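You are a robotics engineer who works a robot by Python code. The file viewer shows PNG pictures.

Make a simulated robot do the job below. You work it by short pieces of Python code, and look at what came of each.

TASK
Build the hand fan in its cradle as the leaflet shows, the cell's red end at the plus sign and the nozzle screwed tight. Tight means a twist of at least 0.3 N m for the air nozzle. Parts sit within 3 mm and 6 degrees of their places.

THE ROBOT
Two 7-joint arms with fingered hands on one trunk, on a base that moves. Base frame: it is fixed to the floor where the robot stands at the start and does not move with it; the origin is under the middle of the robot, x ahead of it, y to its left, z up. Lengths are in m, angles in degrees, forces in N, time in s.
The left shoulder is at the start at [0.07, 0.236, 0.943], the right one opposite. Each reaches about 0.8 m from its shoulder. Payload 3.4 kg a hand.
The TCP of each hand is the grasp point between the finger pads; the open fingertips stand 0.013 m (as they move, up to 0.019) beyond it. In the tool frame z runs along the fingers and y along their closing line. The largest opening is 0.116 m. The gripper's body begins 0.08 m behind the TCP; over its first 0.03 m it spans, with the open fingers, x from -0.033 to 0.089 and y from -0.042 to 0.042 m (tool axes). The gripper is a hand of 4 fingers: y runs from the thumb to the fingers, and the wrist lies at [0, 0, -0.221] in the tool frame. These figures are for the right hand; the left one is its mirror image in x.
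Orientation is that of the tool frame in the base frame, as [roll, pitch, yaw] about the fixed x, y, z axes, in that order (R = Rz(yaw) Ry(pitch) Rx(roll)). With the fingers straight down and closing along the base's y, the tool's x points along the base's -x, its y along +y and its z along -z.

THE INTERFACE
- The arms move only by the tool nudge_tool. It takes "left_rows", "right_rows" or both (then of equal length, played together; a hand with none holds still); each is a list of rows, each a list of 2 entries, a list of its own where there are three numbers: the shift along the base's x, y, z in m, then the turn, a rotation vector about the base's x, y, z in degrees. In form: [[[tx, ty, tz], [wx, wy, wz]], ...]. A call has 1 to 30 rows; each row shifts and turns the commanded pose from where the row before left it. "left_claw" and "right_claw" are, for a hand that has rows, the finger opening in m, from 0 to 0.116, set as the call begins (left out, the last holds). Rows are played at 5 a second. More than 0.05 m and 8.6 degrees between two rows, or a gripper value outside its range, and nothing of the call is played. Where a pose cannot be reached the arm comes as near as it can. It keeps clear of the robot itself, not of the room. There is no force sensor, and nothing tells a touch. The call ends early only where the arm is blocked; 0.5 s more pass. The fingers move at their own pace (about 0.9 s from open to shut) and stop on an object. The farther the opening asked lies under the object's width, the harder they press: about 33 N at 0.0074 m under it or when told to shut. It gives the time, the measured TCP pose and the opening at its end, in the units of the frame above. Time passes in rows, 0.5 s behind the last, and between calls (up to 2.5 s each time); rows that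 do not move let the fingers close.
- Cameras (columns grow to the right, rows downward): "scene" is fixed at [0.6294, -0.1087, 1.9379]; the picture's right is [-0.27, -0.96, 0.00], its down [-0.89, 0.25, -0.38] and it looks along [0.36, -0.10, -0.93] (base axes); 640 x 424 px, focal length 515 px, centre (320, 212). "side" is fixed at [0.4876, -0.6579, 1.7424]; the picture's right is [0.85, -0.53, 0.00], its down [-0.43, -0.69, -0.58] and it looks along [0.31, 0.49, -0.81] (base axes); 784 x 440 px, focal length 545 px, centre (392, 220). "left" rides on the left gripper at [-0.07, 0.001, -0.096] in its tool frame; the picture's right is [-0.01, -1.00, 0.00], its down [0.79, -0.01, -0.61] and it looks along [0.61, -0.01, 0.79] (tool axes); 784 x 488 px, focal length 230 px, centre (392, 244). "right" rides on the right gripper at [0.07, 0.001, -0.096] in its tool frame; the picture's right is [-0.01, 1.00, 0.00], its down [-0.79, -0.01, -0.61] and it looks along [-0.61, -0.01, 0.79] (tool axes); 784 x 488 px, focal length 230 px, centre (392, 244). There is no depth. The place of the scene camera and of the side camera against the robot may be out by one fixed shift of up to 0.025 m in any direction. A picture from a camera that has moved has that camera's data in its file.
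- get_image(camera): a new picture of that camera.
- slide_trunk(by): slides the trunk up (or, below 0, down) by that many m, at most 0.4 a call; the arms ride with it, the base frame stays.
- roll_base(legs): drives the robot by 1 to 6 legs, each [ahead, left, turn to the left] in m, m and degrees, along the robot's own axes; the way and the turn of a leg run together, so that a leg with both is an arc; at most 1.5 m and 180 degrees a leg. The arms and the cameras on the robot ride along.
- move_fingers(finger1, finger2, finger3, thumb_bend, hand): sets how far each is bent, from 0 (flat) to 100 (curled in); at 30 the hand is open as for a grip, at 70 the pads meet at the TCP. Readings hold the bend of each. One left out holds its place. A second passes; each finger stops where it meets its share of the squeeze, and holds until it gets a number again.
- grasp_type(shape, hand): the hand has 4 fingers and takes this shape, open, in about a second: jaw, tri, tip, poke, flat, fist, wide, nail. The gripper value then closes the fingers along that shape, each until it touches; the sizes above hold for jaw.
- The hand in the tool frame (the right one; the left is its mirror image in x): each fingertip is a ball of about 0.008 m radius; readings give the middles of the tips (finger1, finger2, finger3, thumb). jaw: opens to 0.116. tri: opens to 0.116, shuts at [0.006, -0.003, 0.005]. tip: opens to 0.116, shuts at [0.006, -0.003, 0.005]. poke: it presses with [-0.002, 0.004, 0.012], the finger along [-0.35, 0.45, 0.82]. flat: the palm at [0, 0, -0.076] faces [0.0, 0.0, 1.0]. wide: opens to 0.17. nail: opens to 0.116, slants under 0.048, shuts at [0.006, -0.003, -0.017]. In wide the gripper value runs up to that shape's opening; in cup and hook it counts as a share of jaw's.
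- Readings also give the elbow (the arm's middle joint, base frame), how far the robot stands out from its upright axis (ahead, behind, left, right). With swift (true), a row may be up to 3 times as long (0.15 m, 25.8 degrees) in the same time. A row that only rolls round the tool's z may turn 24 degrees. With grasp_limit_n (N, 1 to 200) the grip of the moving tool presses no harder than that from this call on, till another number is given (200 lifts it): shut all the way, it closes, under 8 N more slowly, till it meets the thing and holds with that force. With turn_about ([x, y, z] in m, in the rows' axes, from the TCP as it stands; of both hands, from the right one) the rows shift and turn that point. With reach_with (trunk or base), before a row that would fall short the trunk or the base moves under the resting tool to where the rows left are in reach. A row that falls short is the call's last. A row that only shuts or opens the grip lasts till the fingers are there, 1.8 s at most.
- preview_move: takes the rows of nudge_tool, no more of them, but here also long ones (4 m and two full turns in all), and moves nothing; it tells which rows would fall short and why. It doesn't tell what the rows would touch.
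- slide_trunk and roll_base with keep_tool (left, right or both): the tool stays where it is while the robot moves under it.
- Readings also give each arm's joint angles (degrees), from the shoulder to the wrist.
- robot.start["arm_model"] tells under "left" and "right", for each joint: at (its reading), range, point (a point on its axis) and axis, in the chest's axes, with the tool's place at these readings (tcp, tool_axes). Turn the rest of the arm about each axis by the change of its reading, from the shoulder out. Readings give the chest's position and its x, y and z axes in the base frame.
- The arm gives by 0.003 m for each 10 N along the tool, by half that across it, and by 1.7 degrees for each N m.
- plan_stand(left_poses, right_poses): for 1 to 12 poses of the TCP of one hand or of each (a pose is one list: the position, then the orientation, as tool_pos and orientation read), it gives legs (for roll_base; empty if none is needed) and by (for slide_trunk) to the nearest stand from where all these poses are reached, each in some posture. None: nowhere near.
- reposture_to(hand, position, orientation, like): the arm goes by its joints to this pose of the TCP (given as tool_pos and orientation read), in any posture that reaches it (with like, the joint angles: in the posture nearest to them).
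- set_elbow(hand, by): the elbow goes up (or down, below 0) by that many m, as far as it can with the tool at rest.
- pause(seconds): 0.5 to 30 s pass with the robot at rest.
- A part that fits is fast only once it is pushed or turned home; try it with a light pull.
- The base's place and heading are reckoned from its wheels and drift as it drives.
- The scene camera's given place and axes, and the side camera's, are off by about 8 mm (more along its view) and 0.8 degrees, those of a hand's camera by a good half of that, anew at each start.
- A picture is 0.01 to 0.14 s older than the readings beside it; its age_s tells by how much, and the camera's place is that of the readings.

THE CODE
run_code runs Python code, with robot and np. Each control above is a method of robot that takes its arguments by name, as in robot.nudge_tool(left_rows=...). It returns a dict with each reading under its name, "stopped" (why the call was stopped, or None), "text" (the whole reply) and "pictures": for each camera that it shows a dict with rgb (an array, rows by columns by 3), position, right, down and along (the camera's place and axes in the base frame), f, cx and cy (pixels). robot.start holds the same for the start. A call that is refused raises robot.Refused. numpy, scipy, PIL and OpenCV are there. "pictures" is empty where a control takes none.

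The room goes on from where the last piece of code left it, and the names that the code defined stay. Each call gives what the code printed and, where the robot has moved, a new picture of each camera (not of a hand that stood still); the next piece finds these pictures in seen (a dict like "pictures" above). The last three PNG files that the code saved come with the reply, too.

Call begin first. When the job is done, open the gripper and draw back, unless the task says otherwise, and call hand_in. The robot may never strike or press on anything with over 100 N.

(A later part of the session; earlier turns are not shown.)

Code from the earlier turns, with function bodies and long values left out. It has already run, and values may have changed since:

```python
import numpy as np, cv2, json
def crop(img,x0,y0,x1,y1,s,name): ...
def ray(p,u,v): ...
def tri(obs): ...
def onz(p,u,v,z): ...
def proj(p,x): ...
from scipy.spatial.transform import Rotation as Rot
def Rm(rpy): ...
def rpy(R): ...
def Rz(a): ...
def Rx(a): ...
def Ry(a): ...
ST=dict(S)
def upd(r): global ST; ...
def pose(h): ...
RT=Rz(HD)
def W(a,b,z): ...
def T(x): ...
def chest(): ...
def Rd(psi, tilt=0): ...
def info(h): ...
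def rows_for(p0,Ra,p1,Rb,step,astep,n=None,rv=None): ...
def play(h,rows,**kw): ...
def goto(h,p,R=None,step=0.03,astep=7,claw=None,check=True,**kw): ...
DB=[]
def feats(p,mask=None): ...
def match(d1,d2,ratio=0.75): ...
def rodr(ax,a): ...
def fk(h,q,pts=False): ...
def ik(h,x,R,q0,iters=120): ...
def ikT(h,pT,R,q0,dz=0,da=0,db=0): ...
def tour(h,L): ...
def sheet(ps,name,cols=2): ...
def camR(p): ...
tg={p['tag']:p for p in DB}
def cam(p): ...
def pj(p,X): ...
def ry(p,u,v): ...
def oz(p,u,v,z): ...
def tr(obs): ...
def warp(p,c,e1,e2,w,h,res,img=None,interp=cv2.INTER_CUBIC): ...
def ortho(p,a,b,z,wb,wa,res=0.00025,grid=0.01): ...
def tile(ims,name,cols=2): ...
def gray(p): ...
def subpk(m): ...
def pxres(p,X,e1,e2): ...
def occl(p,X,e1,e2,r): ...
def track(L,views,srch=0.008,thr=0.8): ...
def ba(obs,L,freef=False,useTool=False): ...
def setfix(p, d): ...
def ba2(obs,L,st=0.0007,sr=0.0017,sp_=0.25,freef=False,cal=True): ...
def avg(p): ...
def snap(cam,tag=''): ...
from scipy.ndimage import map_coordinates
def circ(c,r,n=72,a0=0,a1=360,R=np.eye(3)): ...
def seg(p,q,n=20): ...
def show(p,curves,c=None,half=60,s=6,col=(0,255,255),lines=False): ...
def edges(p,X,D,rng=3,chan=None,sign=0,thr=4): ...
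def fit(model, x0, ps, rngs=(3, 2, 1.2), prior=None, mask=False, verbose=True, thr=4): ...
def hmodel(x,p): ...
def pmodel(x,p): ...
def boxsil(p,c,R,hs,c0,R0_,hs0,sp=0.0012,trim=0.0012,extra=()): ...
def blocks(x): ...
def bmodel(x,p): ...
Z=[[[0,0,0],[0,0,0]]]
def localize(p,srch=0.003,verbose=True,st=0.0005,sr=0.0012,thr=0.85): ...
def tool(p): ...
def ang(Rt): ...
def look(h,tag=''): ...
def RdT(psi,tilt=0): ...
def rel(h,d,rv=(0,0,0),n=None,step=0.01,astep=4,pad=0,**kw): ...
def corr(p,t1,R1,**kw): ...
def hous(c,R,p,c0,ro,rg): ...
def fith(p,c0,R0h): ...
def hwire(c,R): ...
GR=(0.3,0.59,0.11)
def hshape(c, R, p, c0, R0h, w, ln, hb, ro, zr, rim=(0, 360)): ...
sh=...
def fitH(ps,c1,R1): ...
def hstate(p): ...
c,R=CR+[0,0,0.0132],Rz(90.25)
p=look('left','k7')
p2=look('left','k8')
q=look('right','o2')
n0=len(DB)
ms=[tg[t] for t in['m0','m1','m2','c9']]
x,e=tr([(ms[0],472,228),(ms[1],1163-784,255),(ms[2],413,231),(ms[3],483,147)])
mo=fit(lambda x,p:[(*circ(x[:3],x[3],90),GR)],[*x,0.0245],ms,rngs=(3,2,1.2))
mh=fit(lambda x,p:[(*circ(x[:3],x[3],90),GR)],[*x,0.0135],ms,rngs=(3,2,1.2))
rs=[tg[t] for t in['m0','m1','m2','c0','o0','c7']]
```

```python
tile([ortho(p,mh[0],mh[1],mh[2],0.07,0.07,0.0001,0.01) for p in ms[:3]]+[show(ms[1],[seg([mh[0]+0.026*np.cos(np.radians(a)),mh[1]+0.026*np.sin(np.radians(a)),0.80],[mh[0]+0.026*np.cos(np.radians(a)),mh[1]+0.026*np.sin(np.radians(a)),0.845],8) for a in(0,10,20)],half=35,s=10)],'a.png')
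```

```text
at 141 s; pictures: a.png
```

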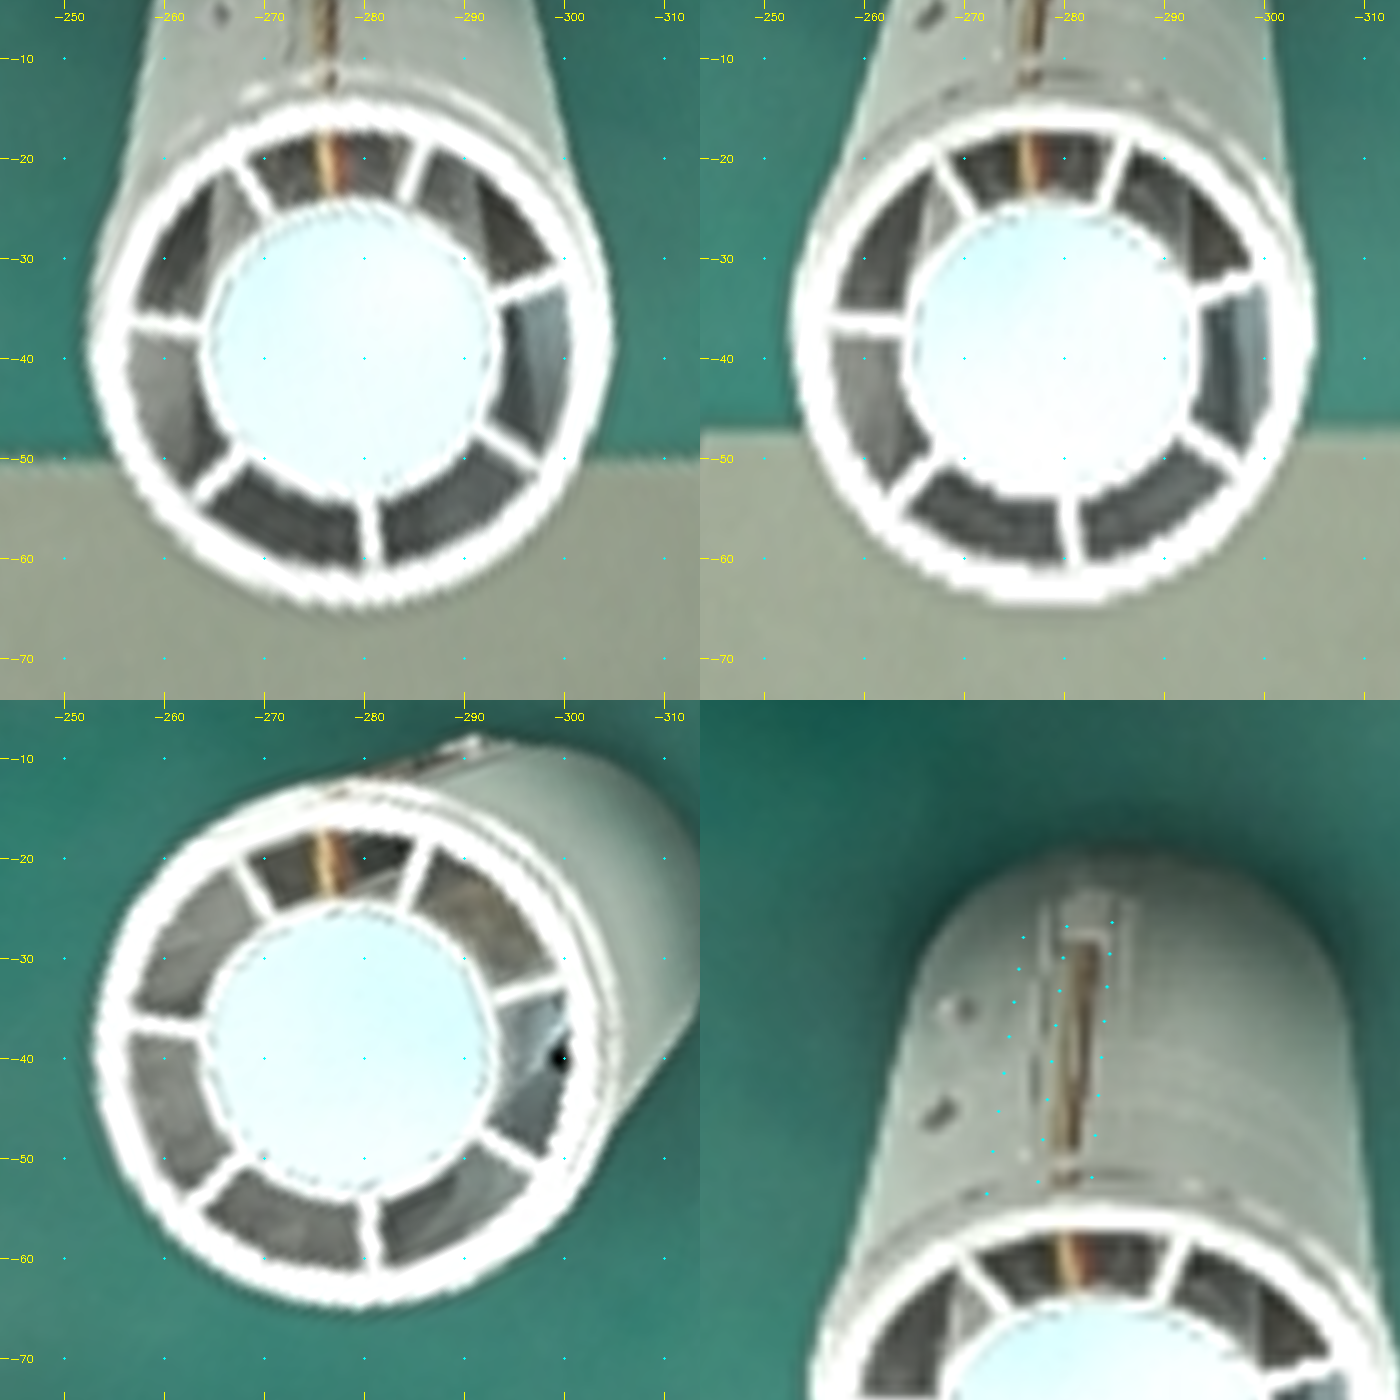

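```python
MG=np.array([-0.0392,-0.2785,0.8435])
r=goto('right',W(MG[0],MG[1],0.90),Rd(185.5),claw=0.07);info('right')
p=look('right','m3')
def mfit(p,x0,free=(1,1,0)):
    x=fit(lambda x,q:[(*circ(x[:3],x[3],90),GR)],[*x0,0.0153],[p],rngs=(4,2,1.2),prior=[1 if f else 1e-6 for f in free]+[1e-6 if free[2] else 1]);return x
m=mfit(p,mh[:3])
corr(p,[m[0],m[1],0.862],RdT(185.5),pad=1);p=look('right','m4');m=mfit(p,mh[:3])
corr(p,[m[0],m[1],MG[2]],RdT(185.5),step=0.007,pad=1);p=look('right','m5');m=mfit(p,mh[:3]);info('right')
```

```text
right T [-0.0403 -0.2784  0.9001] rot zyx [-174.4   -0.2   -0.2] w 0.0711 q [80.2, 81.4, -126.7, 140.1, -129.5, 63.4, -27.4] elbowT [-0.156 -0.517  1.275]
loc m3 n 3 med 0.21 d [ 0.29 -0.12  0.07] [-0.    0.01 -0.03] sd [0.28 0.33 0.38]
right tool [-0.0412 -0.2775  0.9002] [-174.41   -0.22   -0.28] w 0.0711
fit [-0.0387 -0.2787  0.8469  0.0152] n 87 med 0.063
loc m4 n 3 med 0.42 d [-0.73 -0.52  0.35] [-0.01  0.08  0.02] sd [0.26 0.32 0.33]
right tool [-0.0396 -0.2782  0.8625] [-174.46   -0.31    0.19] w 0.0711
fit [-0.039  -0.2786  0.8469  0.0151] n 89 med 0.073
loc m5 n 3 med 0.28 d [-0.   -0.16 -0.04] [-0.01  0.05 -0.05] sd [0.24 0.3  0.29]
right tool [-0.0391 -0.2792  0.8443] [-174.46    0.14    0.13] w 0.0711
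fit [-0.0392 -0.2787  0.8469  0.0151] n 92 med 0.106
right T [-0.0375 -0.2799  0.8445] rot zyx [-174.4    0.2    0.1] w 0.0711 q [68.2, 73.6, -123.6, 130.2, -136.7, 56.6, -22.7] elbowT [-0.133 -0.505  1.253]
at 146 s; pictures: scene, right, side
```

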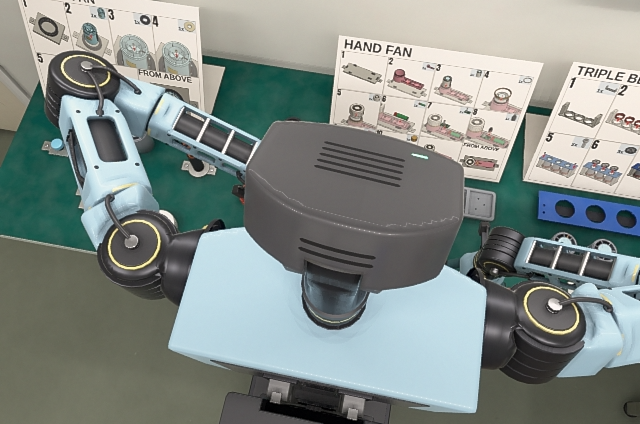

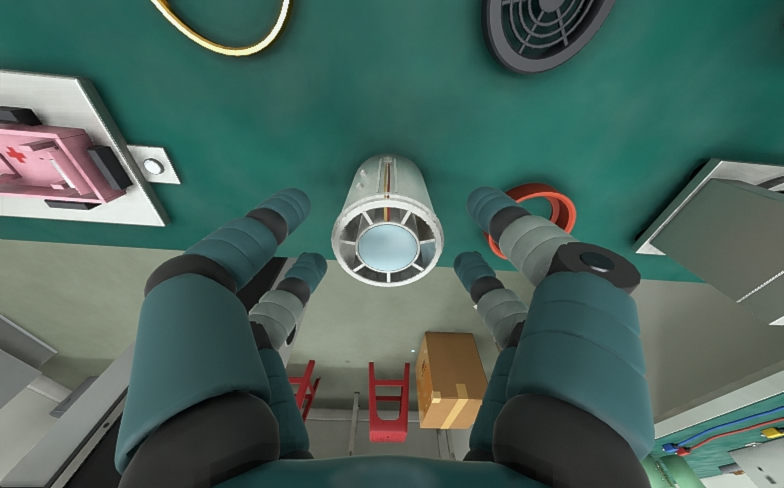

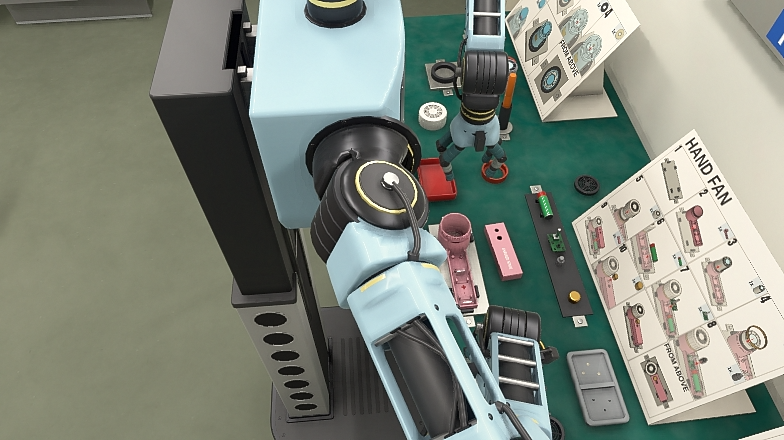

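```python
rel('right',[0,0.0004,-0.0015],n=1,pad=1)
r=play('right',Z*6,right_claw=0.0,grasp_limit_n=12);print(ST['right_gripper_width'],ST['right_fingertips'])
p1=look('right','m6');mfit(p1,mh[:3])
rel('right',[0,0,0.02],step=0.005);print(ST['right_gripper_width'],ST['right_fingertips'])
p2=look('right','m7');m=mfit(p2,mh[:3]+[0,0,0.02],(1,1,1))
tile([show(q,[],c=(390,225),half=(100,100),s=4) for q in(p1,p2)],'a.png')
```

```text
0.0324 [[0.0195, 0.0243, 0.0046], [-0.018, 0.0246, 0.0054], [-0.0187, -0.0241, 0.0039], [0.0186, -0.0223, 0.0038]]
loc m6 n 3 med 0.27 d [-0.17  0.36  0.49] [ 0.04  0.08 -0.05] sd [0.24 0.28 0.27]
right tool [-0.0382 -0.2786  0.8421] [-174.47    0.13    0.05] w 0.0324
fit [-0.0399 -0.2796  0.8469  0.0152] n 91 med 0.099
0.0324 [[0.0195, 0.0243, 0.0046], [-0.018, 0.0246, 0.0054], [-0.0187, -0.0241, 0.0039], [0.0186, -0.0223, 0.0038]]
loc m7 n 3 med 0.23 d [-0.46 -0.33  0.13] [-0.01  0.07 -0.01] sd [0.25 0.3  0.31]
right tool [-0.0378 -0.2781  0.8618] [-174.4     0.17    0.1 ] w 0.0324
fit [-0.0397 -0.2792  0.8663  0.0153] n 91 med 0.11
at 151 s; pictures: scene, right, side, a.png
```

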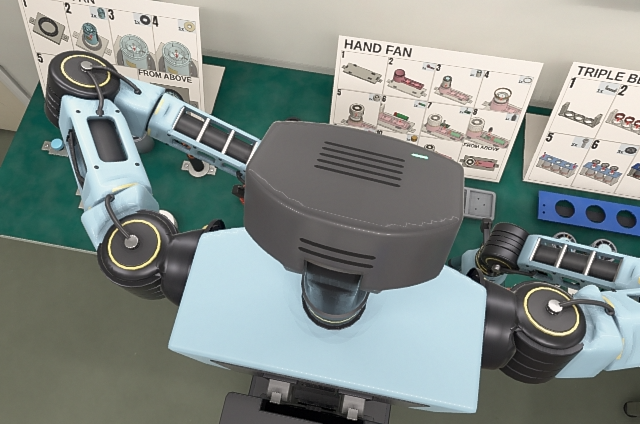

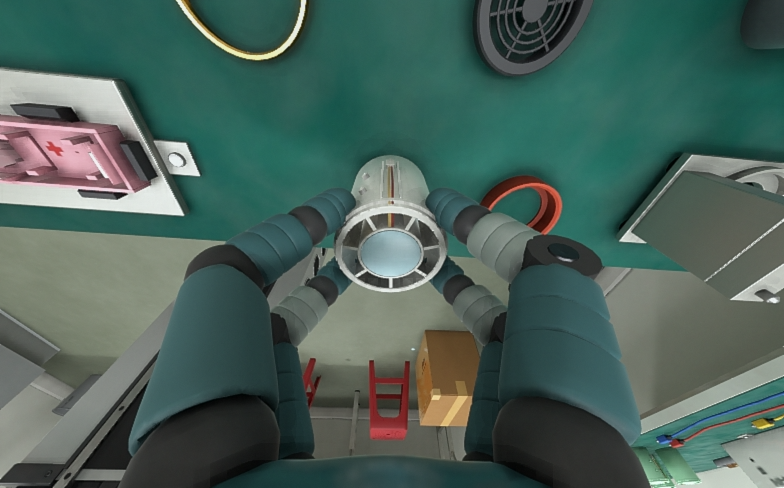

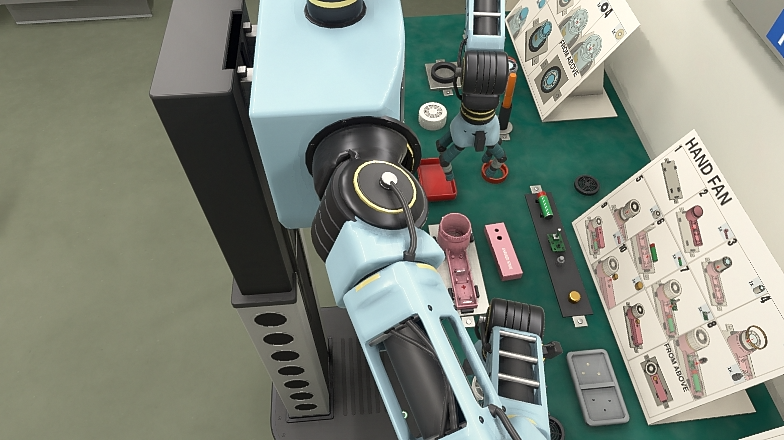

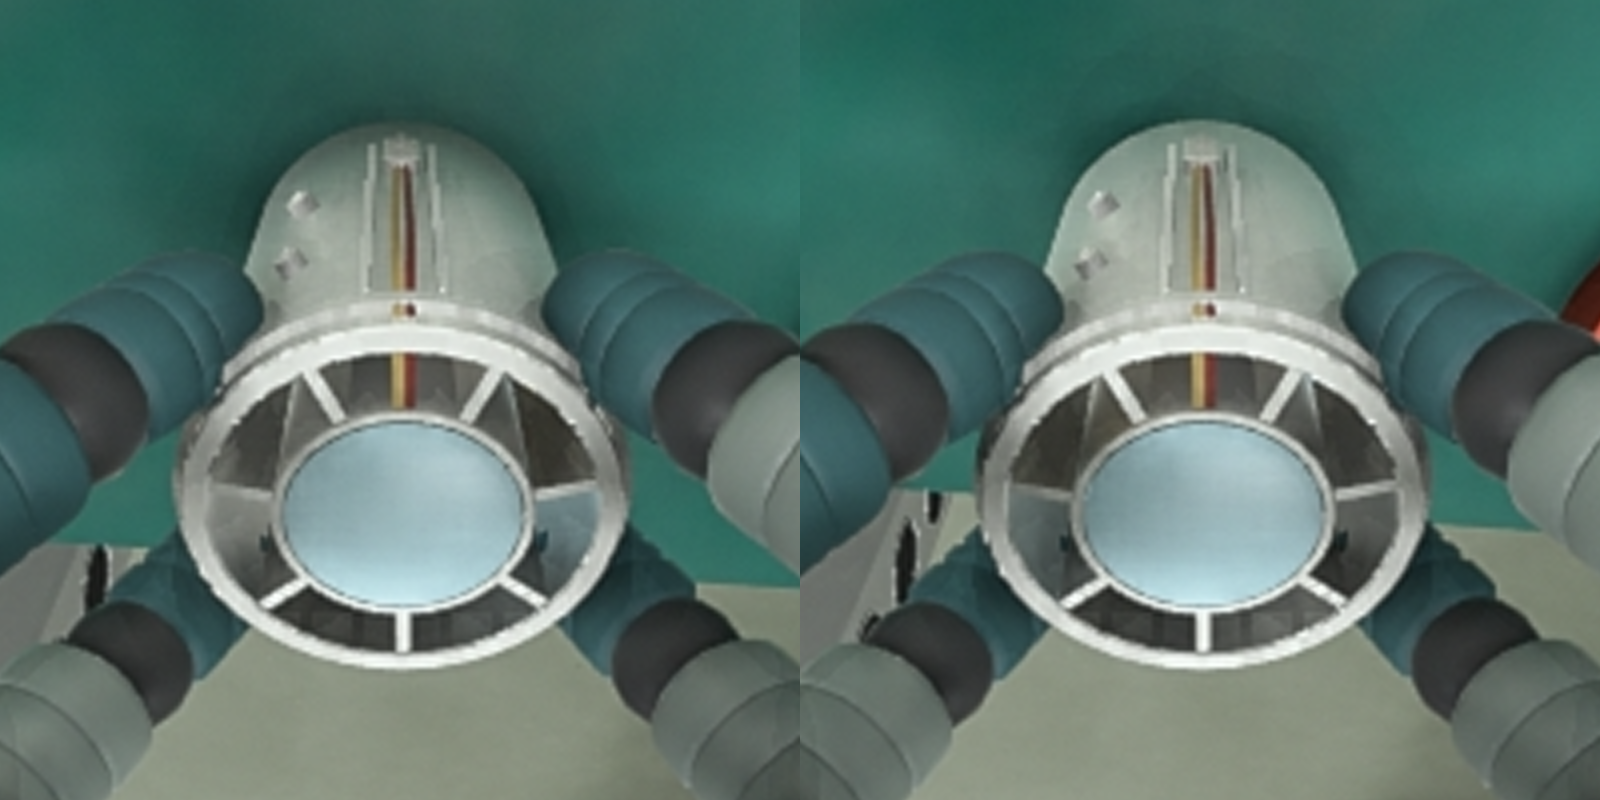

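```python
def mmodel(x,p,r0=0.0153,rb=0.025,bot=(0,0)):
    R=Rx(x[3])@Ry(x[4]);c=x[:3]
    return [(*circ(c,r0,90,0,360,R),GR),(*circ(c+R@[0,0,-0.0664],rb,30,*bot,R),GR)]
x=fit(lambda x,p:mmodel(np.r_[mh[:3],0,0]+np.r_[x[:2],0,0,0],p,0.0152,x[2],(-65,75)),[0,0,0.025],[tg['m5']]);RB=x[2]
x=fit(lambda x,p:mmodel(x,p,0.0152,RB,(-65,75)),[*m[:3],0,0],[tg['m7']],prior=[1,1,0.0005,2,2])
t,Rk=tool(tg['m7']);Min=(Rk.T@(x[:3]-t),Rk.T@Rx(x[3])@Ry(x[4])@Rz(5.5));print(Min[0])
tour('left',[(0.01,0.20,0.93,85,10,''),(0.0,0.19,0.88,85,15,'')]);pl=look('left','o3')
goto('right',W(-0.02,-0.25,0.95),Rd(170),step=0.015)
CUP=np.array([-0.0354,0.0531,0.8428])
Rt=Rz(-90+0.2)@Min[1].T;tt=CUP+[0,0,0.0664+0.02]-Rt@Min[0];print(tt,ang(Rt))
goto('right',W(0.0,-0.10,0.95),Rd(125),step=0.02,astep=6)
goto('right',W(*tt),RT@Rt,step=0.02,astep=6);info('right')
p=look('right','m8');pl=look('left','o4')
```

```text
fit [-0.0001 -0.0002  0.0248] n 117 med 0.149
fit [-0.0389 -0.2792  0.8673  0.5532 -0.8518] n 120 med 0.084
[-0.0012  0.0009 -0.0055]
left T [0.0089 0.2018 0.9301] rot zyx [84.9 10.4  0.1] w 0.0594 q [82.6, 75.5, -119.5, 135.3, -113.3, 57.6, 59.2] elbowT [-0.119  0.484  1.28 ]
left T [-0.0006  0.1881  0.8806] rot zyx [84.8 14.5 -0.3] w 0.0594 q [74.7, 71.0, -121.6, 128.9, -118.9, 46.7, 60.4] elbowT [-0.105  0.471  1.261]
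loc o3 n 33 med 0.19 d [ 0.43  0.59 -0.53] [0.08 0.03 0.01] sd [0.19 0.14 0.16]
left tool [-0.0007  0.1887  0.8798] [84.86 14.4  -0.19] w 0.0594
[-0.0345  0.052   0.9237] [90.3034 -0.7335  0.5686]
right T [-0.0341  0.0516  0.926 ] rot zyx [89.9 -0.6  0.7] w 0.032 q [57.1, 6.6, -96.5, 109.0, -123.7, 90.9, 103.2] elbowT [ 0.012 -0.253  1.158]
loc m8 n 6 med 0.09 d [-0.47  0.27  0.09] [-0.01  0.03  0.1 ] sd [0.16 0.24 0.29]
right tool [-0.0346  0.0516  0.9261] [90.07 -0.56  0.68] w 0.032
loc o4 n 35 med 0.18 d [ 0.34 -0.27  0.31] [0.   0.07 0.02] sd [0.19 0.14 0.16]
left tool [-0.0003  0.1896  0.8798] [84.88 14.47 -0.24] w 0.0594
at 160 s; pictures: scene, right, left, side
```

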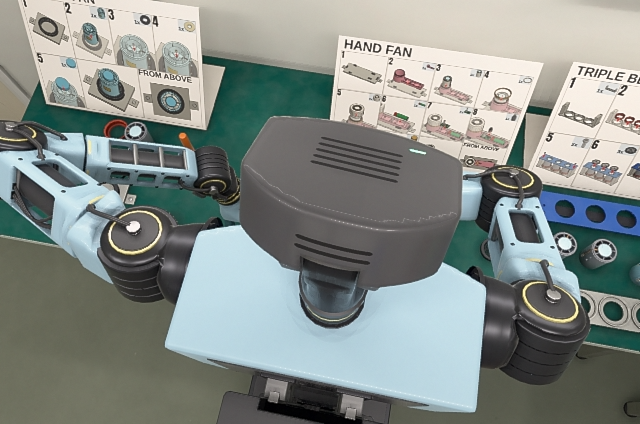

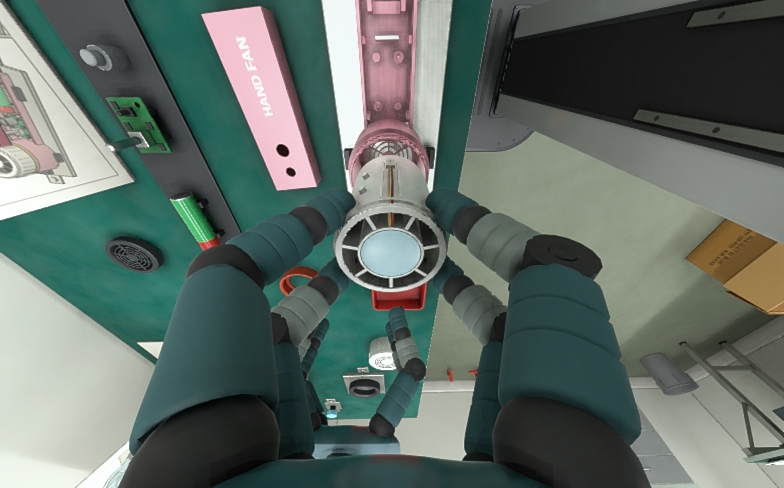

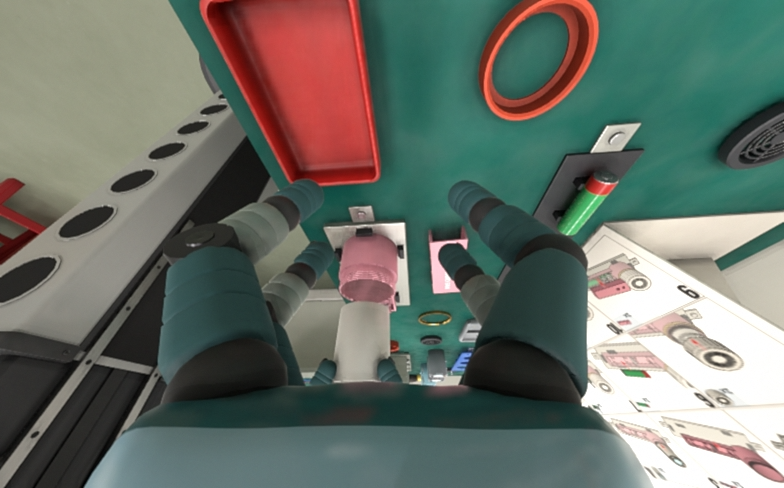

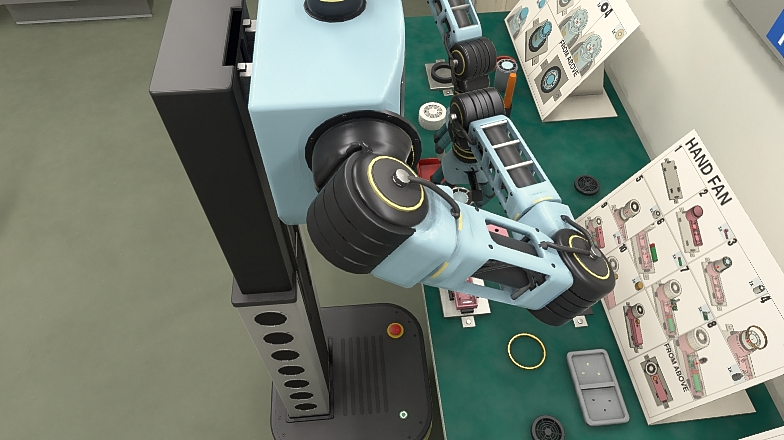

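```python
def mstate(p):
    t,Rk=tool(p);c=t+Rk@Min[0];R=Rk@Min[1];print('top',c,'bottom',c+R@[0,0,-0.0664],Rot.from_matrix(R).as_euler('ZYX',degrees=True).round(2));return c,R
c,R=mstate(p)
x=fit(lambda x,q:[(*circ(x[:3],0.0303,90),GR)],CUP,[tg['o2'],tg['k8'],tg['o3'],tg['m2'],tg['k7']],rngs=(1.5,1.2))
cv=[circ(c,0.0152,30,0,360,R),circ(c+R@[0,0,-0.0664],RB,50,0,360,R),circ(x,0.0303,50)]
tile([show(p,cv,c=(390,200),half=(65,100),s=6),show(pl,cv,c=(367,300),half=(65,100),s=6)],'a.png')
```

```text
top [-0.0355  0.0528  0.9316] bottom [-0.0356  0.0526  0.8652] [-90.03  -0.18  -0.11]
fit [-0.0349  0.0534  0.843 ] n 319 med 0.247
at 160 s; pictures: a.png
```

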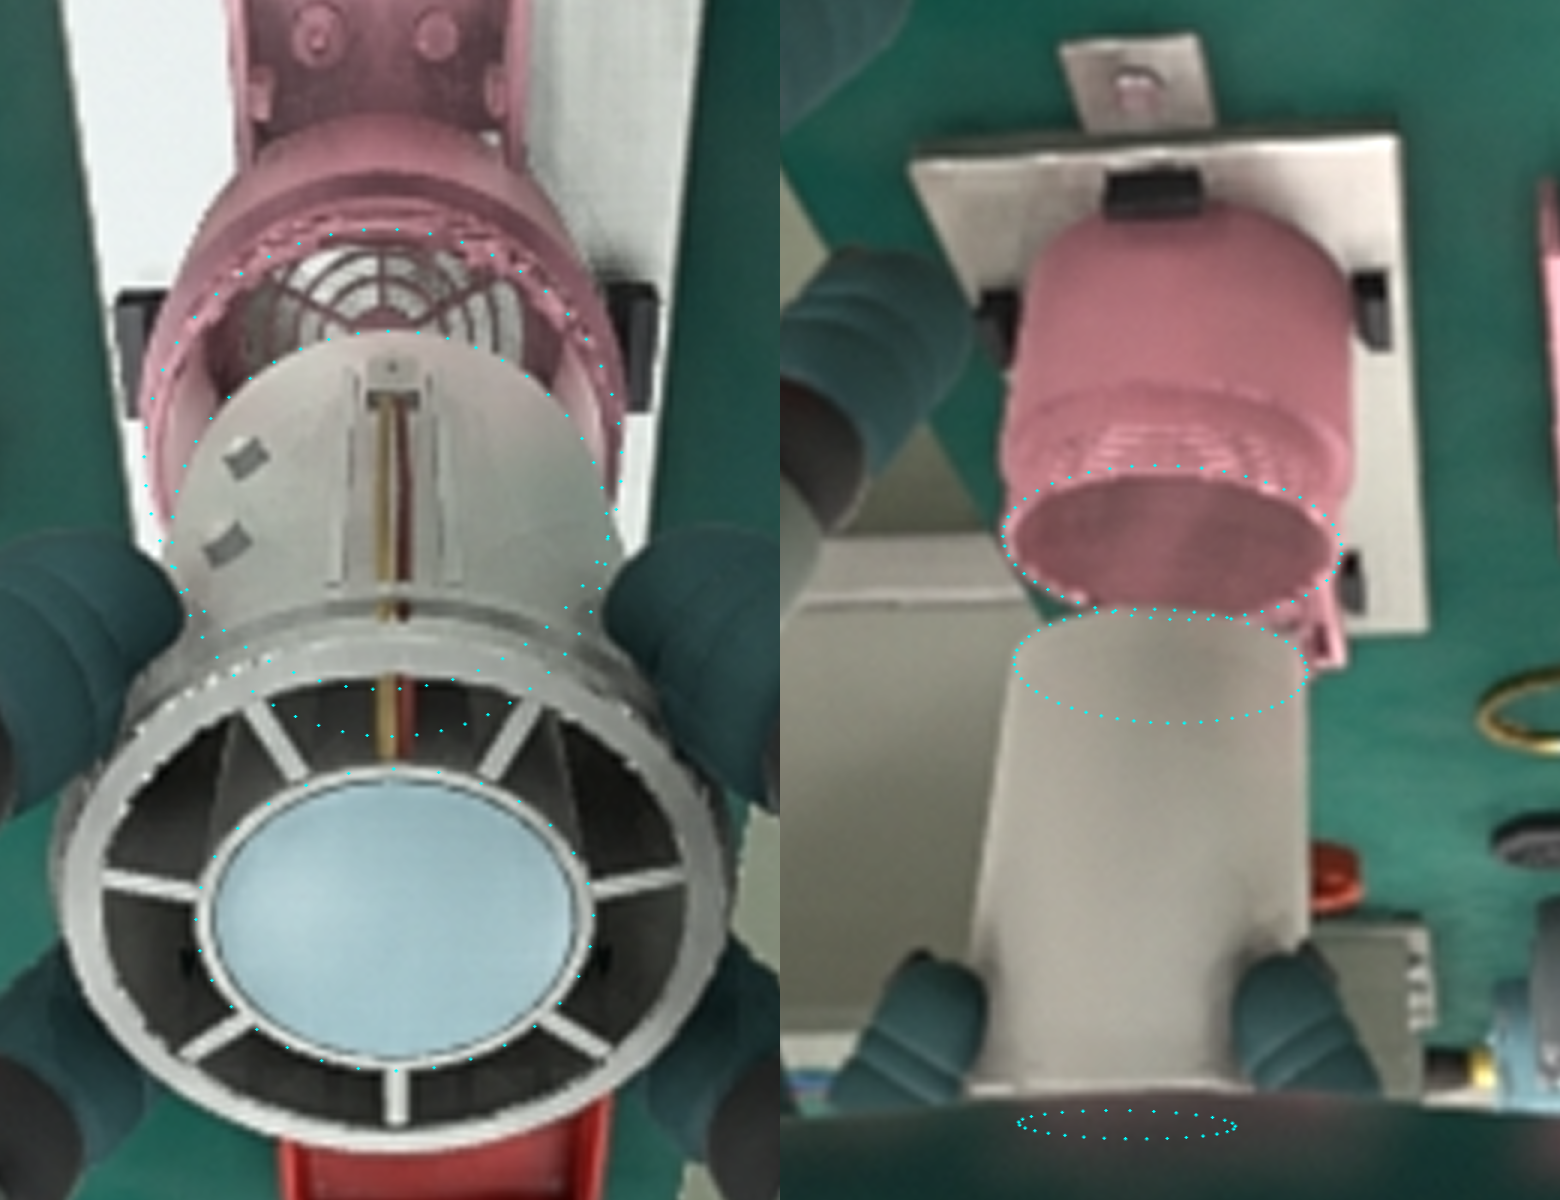

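```python
def mstep(ztop,tag):
    global p
    c,R=mstate(p);rel('right',[-0.0351-c[0],0.0538-c[1],ztop-c[2]],step=0.005,pad=1);p=look('right',tag);c,R=mstate(p)
    x=fit(lambda x,q:[(*circ(x[:3],0.0152,90),GR)],c,[p],rngs=(3,2,1.2),verbose=False);print('  seen top',x,'diff',((x-c)*1e3).round(2));return x-c
for z,t_ in[(0.912,'m9'),(0.895,'m10'),(0.875,'m11'),(0.863,'m12')]:
    d=mstep(z,t_)
    if np.abs(d).max()>0.0015: break
pl=look('left','o5')
tile([show(p,[],c=(390,200),half=(65,100),s=6),show(pl,[],c=(367,300),half=(65,100),s=6)],'a.png')
```

```text
top [-0.0355  0.0528  0.9316] bottom [-0.0356  0.0526  0.8652] [-90.03  -0.18  -0.11]
loc m9 n 5 med 0.14 d [-0.6  -0.17  0.38] [-0.03  0.01  0.08] sd [0.15 0.23 0.28]
right tool [-0.0336  0.0522  0.906 ] [89.99 -0.5   0.59] w 0.032
top [-0.0345  0.0533  0.9115] bottom [-0.0345  0.053   0.8451] [-90.11  -0.23  -0.02]
  seen top [-0.0345  0.0532  0.9114] diff [ 0.   -0.15 -0.11]
top [-0.0345  0.0533  0.9115] bottom [-0.0345  0.053   0.8451] [-90.11  -0.23  -0.02]
loc m10 n 4 med 0.07 d [-0.22 -0.2   0.12] [-0.03  0.06  0.08] sd [0.15 0.22 0.27]
right tool [-0.035   0.0529  0.8892] [90.05 -0.53  0.6 ] w 0.032
top [-0.0359  0.054   0.8947] bottom [-0.0359  0.0538  0.8283] [-90.05  -0.2   -0.03]
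  seen top [-0.0359  0.0539  0.8945] diff [-0.   -0.14 -0.11]
top [-0.0359  0.054   0.8947] bottom [-0.0359  0.0538  0.8283] [-90.05  -0.2   -0.03]
loc m11 n 3 med 0.1 d [-0.38 -0.03  0.3 ] [-0.02  0.01  0.05] sd [0.23 0.21 0.25]
right tool [-0.0337  0.0529  0.8688] [90.02 -0.52  0.6 ] w 0.032
top [-0.0345  0.054   0.8743] bottom [-0.0346  0.0537  0.8079] [-90.08  -0.21  -0.03]
  seen top [-0.0345  0.0538  0.8742] diff [-0.01 -0.14 -0.1 ]
top [-0.0345  0.054   0.8743] bottom [-0.0346  0.0537  0.8079] [-90.08  -0.21  -0.03]
localize: too few 2
right tool [-0.0347  0.0533  0.8573] [89.94 -0.52  0.58] w 0.032
top [-0.0356  0.0545  0.8628] bottom [-0.0356  0.0542  0.7964] [-90.16  -0.21  -0.01]
  seen top [-0.0356  0.0543  0.8627] diff [-0.02 -0.16 -0.07]
loc o5 n 34 med 0.13 d [ 0.31 -0.21  0.24] [-0.01  0.04  0.01] sd [0.2  0.14 0.16]
left tool [-0.0004  0.19    0.8796] [84.88 14.49 -0.26] w 0.0594
at 167 s; pictures: scene, right, side, a.png
```

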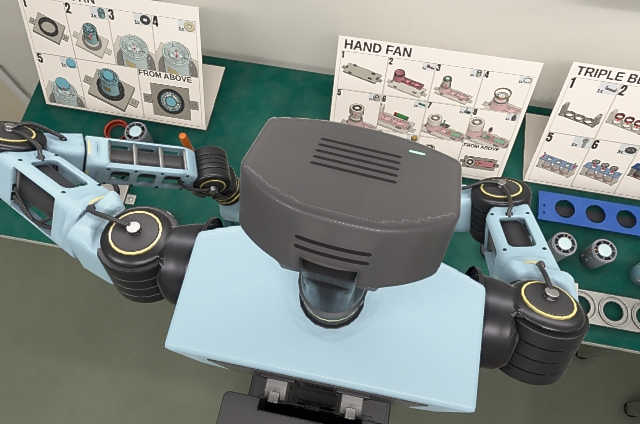

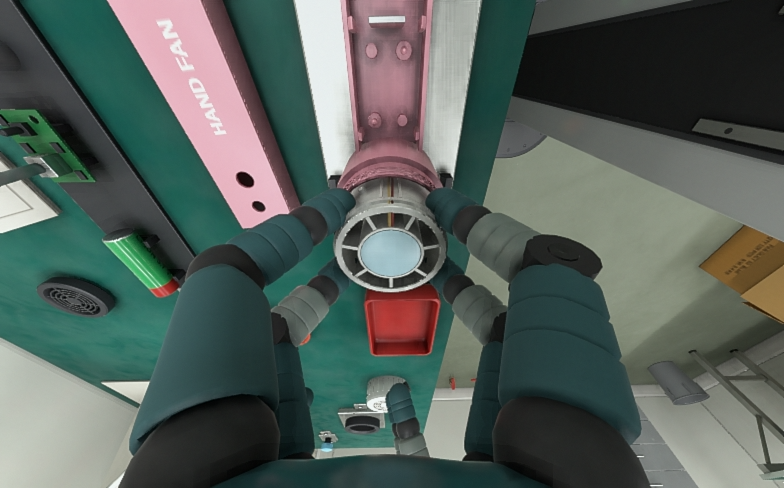

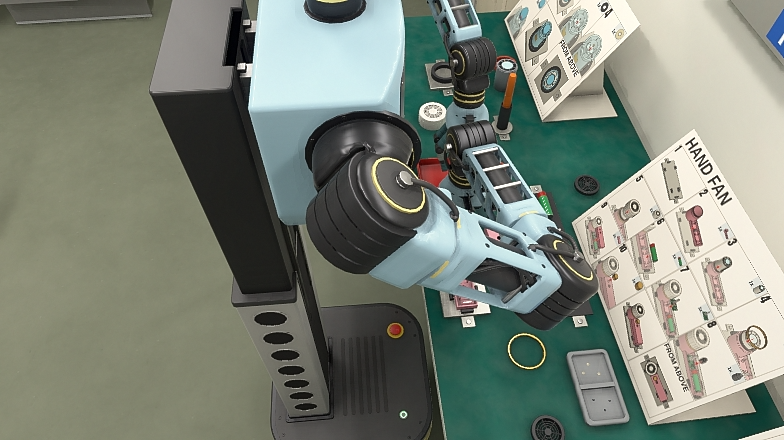

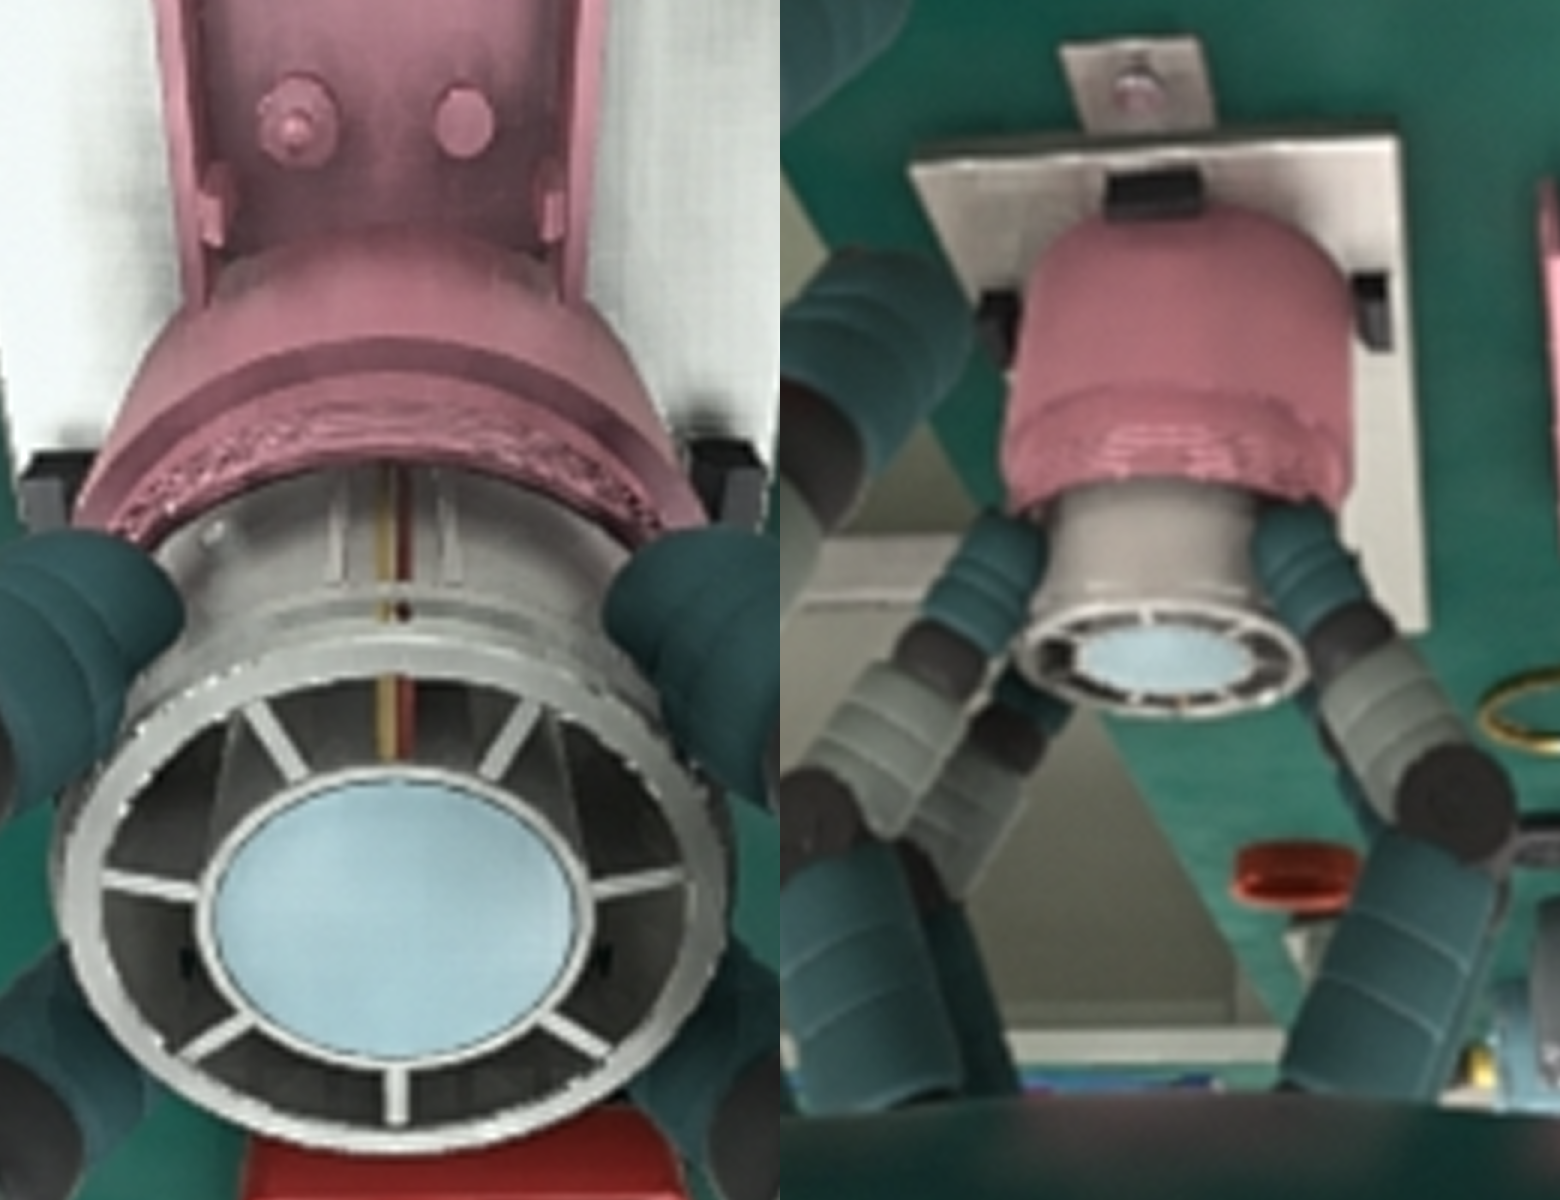

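```python
rel('right',[0.0003,-0.0005,-0.003],n=2,pad=1);p=look('right','m13');c,R=mstate(p)
play('right',Z*5,right_claw=0.0,grasp_limit_n=1)
p=look('right','m14');x=fit(lambda x,q:[(*circ(x[:3],0.0152,90),GR)],c,[p],rngs=(6,3,1.2))
play('right',Z*4,right_claw=0.038)
p=look('right','m15');x=fit(lambda x,q:[(*circ(x[:3],0.0152,90),GR)],x-[0,0,0.002],[p],rngs=(6,3,1.2))
play('right',Z*2,right_claw=0.06,grasp_limit_n=12)
rel('right',[0,0,0.03],step=0.01);p=look('right','m16');pl=look('left','o6')
x=fit(lambda x,q:[(*circ(x[:3],0.0152,90),GR)],x,[p,pl],rngs=(3,1.2))
tile([show(p,[circ(x,0.0152,30)],c=(390,200),half=(65,100),s=6),show(pl,[circ(x,0.0152,30)],c=(367,300),half=(65,100),s=6)],'a.png')
```

```text
localize: too few 2
right tool [-0.0349  0.053   0.8572] [90.04 -0.48  0.2 ] w 0.0321
top [-0.0358  0.0542  0.8627] bottom [-0.0354  0.0539  0.7963] [-90.06  -0.25   0.37]
localize: too few 2
right tool [-0.0341  0.0533  0.857 ] [90.04 -0.46  0.26] w 0.0342
fit [-0.0356  0.0543  0.8623] n 87 med 0.114
localize: too few 2
right tool [-0.0344  0.053   0.857 ] [90.02 -0.45  0.27] w 0.0377
fit [-0.0359  0.0551  0.8609] n 86 med 0.099
loc m16 n 4 med 0.2 d [ 0.08  0.03 -0.74] [-0.02  0.09  0.05] sd [0.16 0.21 0.21]
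right tool [-0.0346  0.0519  0.8857] [90.02 -0.4   0.58] w 0.0611
loc o6 n 34 med 0.15 d [ 0.31 -0.25  0.17] [-0.02  0.05  0.02] sd [0.2  0.15 0.16]
left tool [-0.0004  0.19    0.8796] [84.88 14.5  -0.26] w 0.0594
fit [-0.034   0.0539  0.8583] n 125 med 0.224
at 174 s; pictures: scene, right, side, a.png
```

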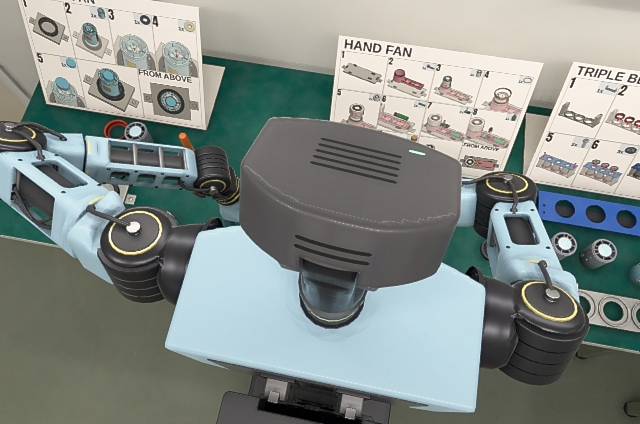

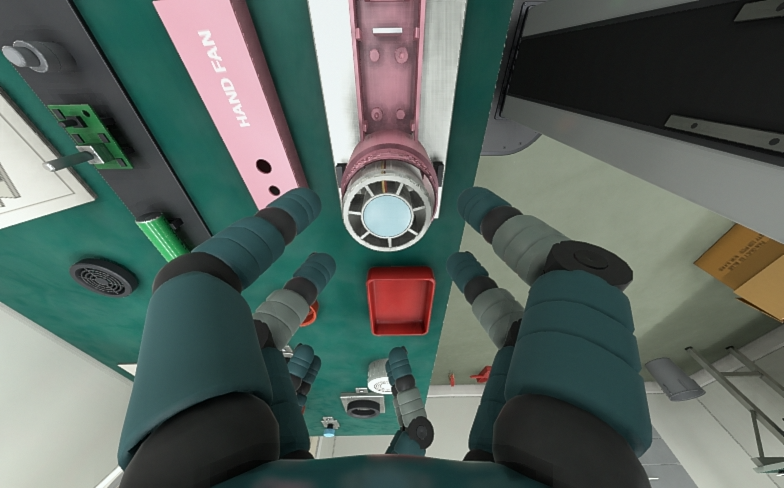

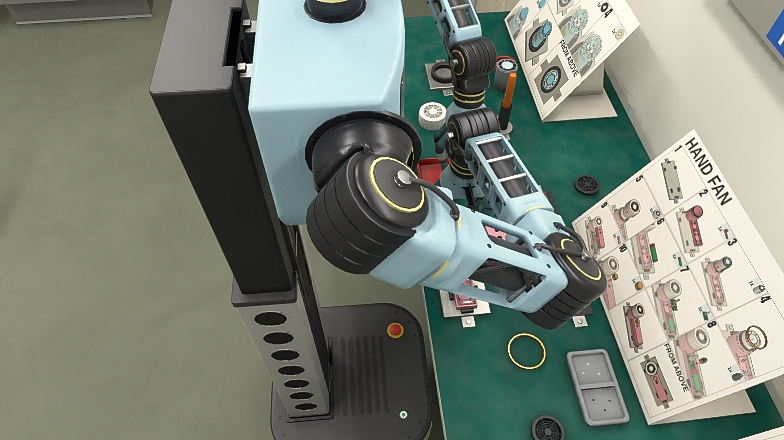

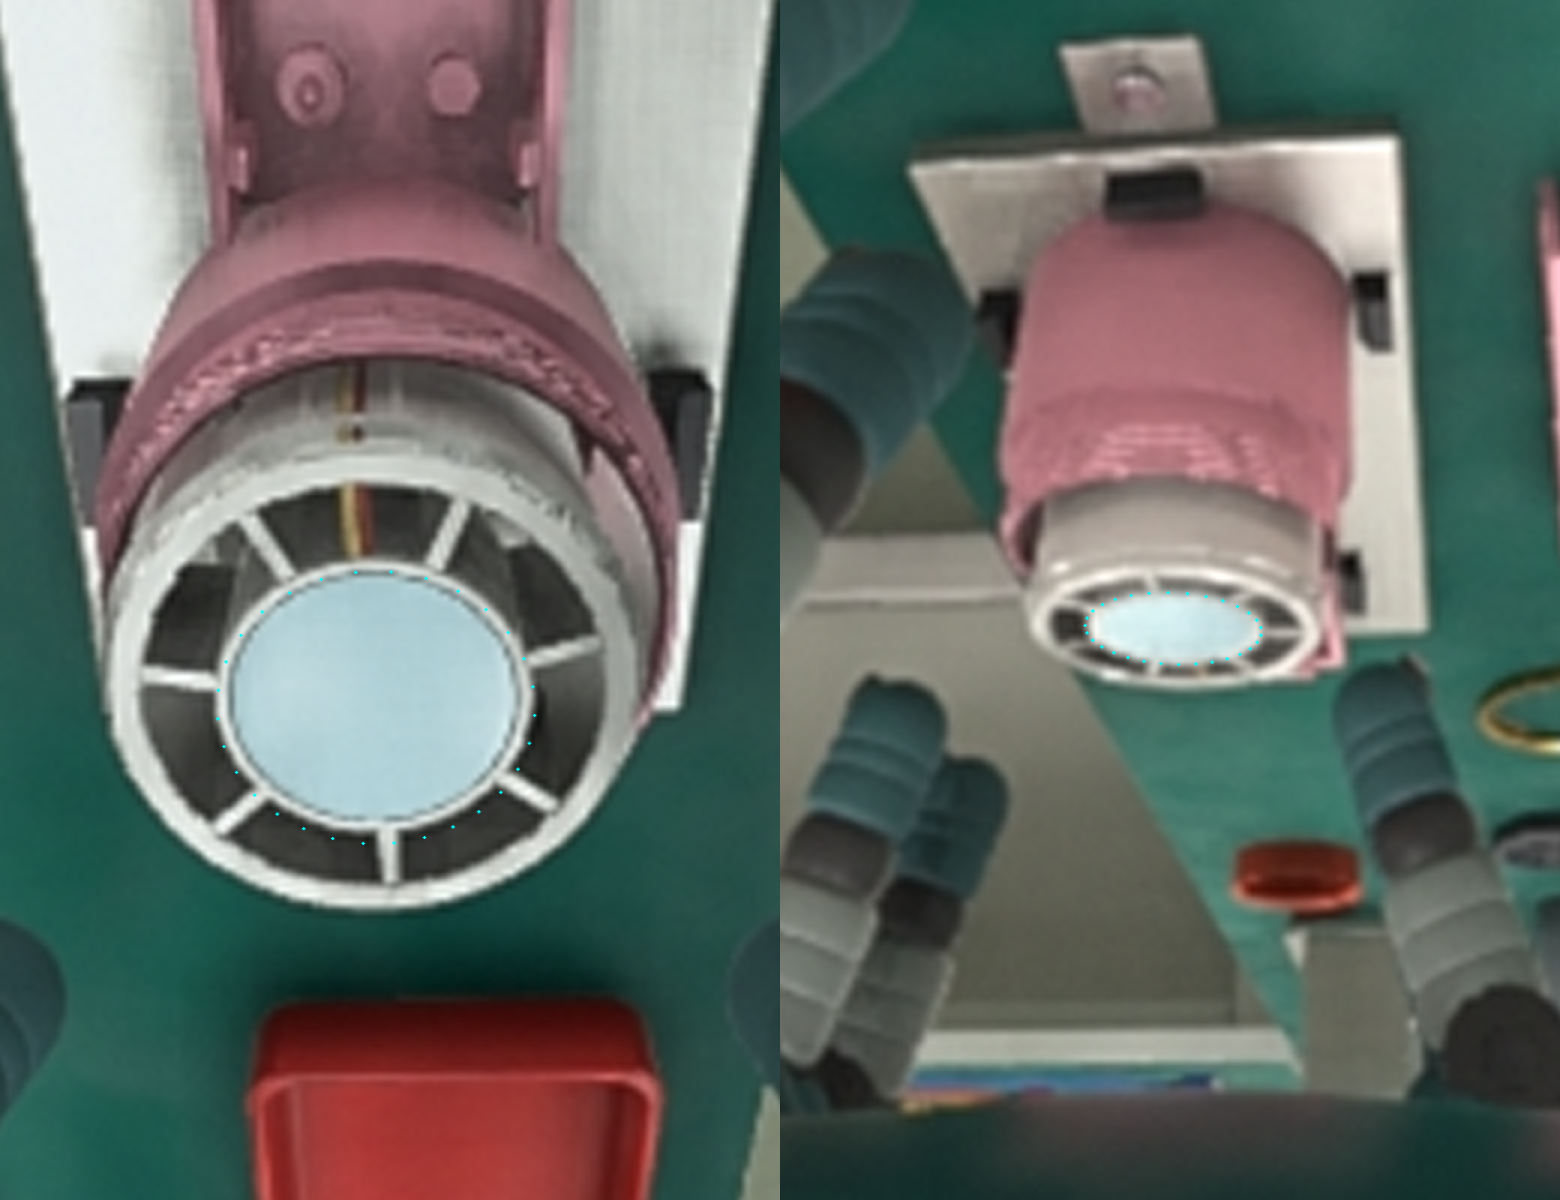

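```python
GN=(-0.3,-0.59,-0.11)
def motor_fit(ps,x0,yaw0):
    def mod(x,q):
        out=[(*circ(x[:3],0.0152,90),GR,1)]
        return out
    x=fit(mod,x0,ps,rngs=(3,2,1.2))
    # spoke angle from polar profile
    q=ps[0];th=np.radians(np.arange(0,360,0.5));pr=0
    for r in(0.0175,0.0185,0.0195,0.0205):
        uv=pj(q,x+r*np.c_[np.cos(th),np.sin(th),0*th])-0.5;pr=pr+map_coordinates(gray(q),[uv[:,1],uv[:,0]],order=1)
    pr=pr-np.median(pr);pr=np.maximum(pr,0.4*pr.max())-0.4*pr.max()
    ph=np.degrees(np.angle((pr*np.exp(7j*th)).sum()))/7+180/7
    ph=(ph-yaw0+180/7)%(360/7)-180/7+yaw0;print('lead angle',round(ph,2));return x,ph
motor_fit([tg['m5']],mh[:3],5.5)
x,ph=motor_fit([p,pl],[-0.034,0.053,0.8575],-90)
cupf=lambda ps,x0: fit(lambda x,q:[(*circ([x[0],x[1],x[2]],x[3],50,-160,-20),GR)],x0,ps,rngs=(2,1.2),prior=[1,1,1,1e-3])
tile([ortho(p,*x,0.08,0.08,0.0001,0.01),ortho(p,x[0],x[1],0.843,0.08,0.08,0.0001,0.01)],'a.png')
```

```text
fit [-0.0445 -0.2791  0.8401] n 89 med 0.083
lead angle 5.88
fit [-0.0347  0.054   0.8553] n 81 med 0.275
lead angle -86.37
at 174 s; pictures: a.png
```

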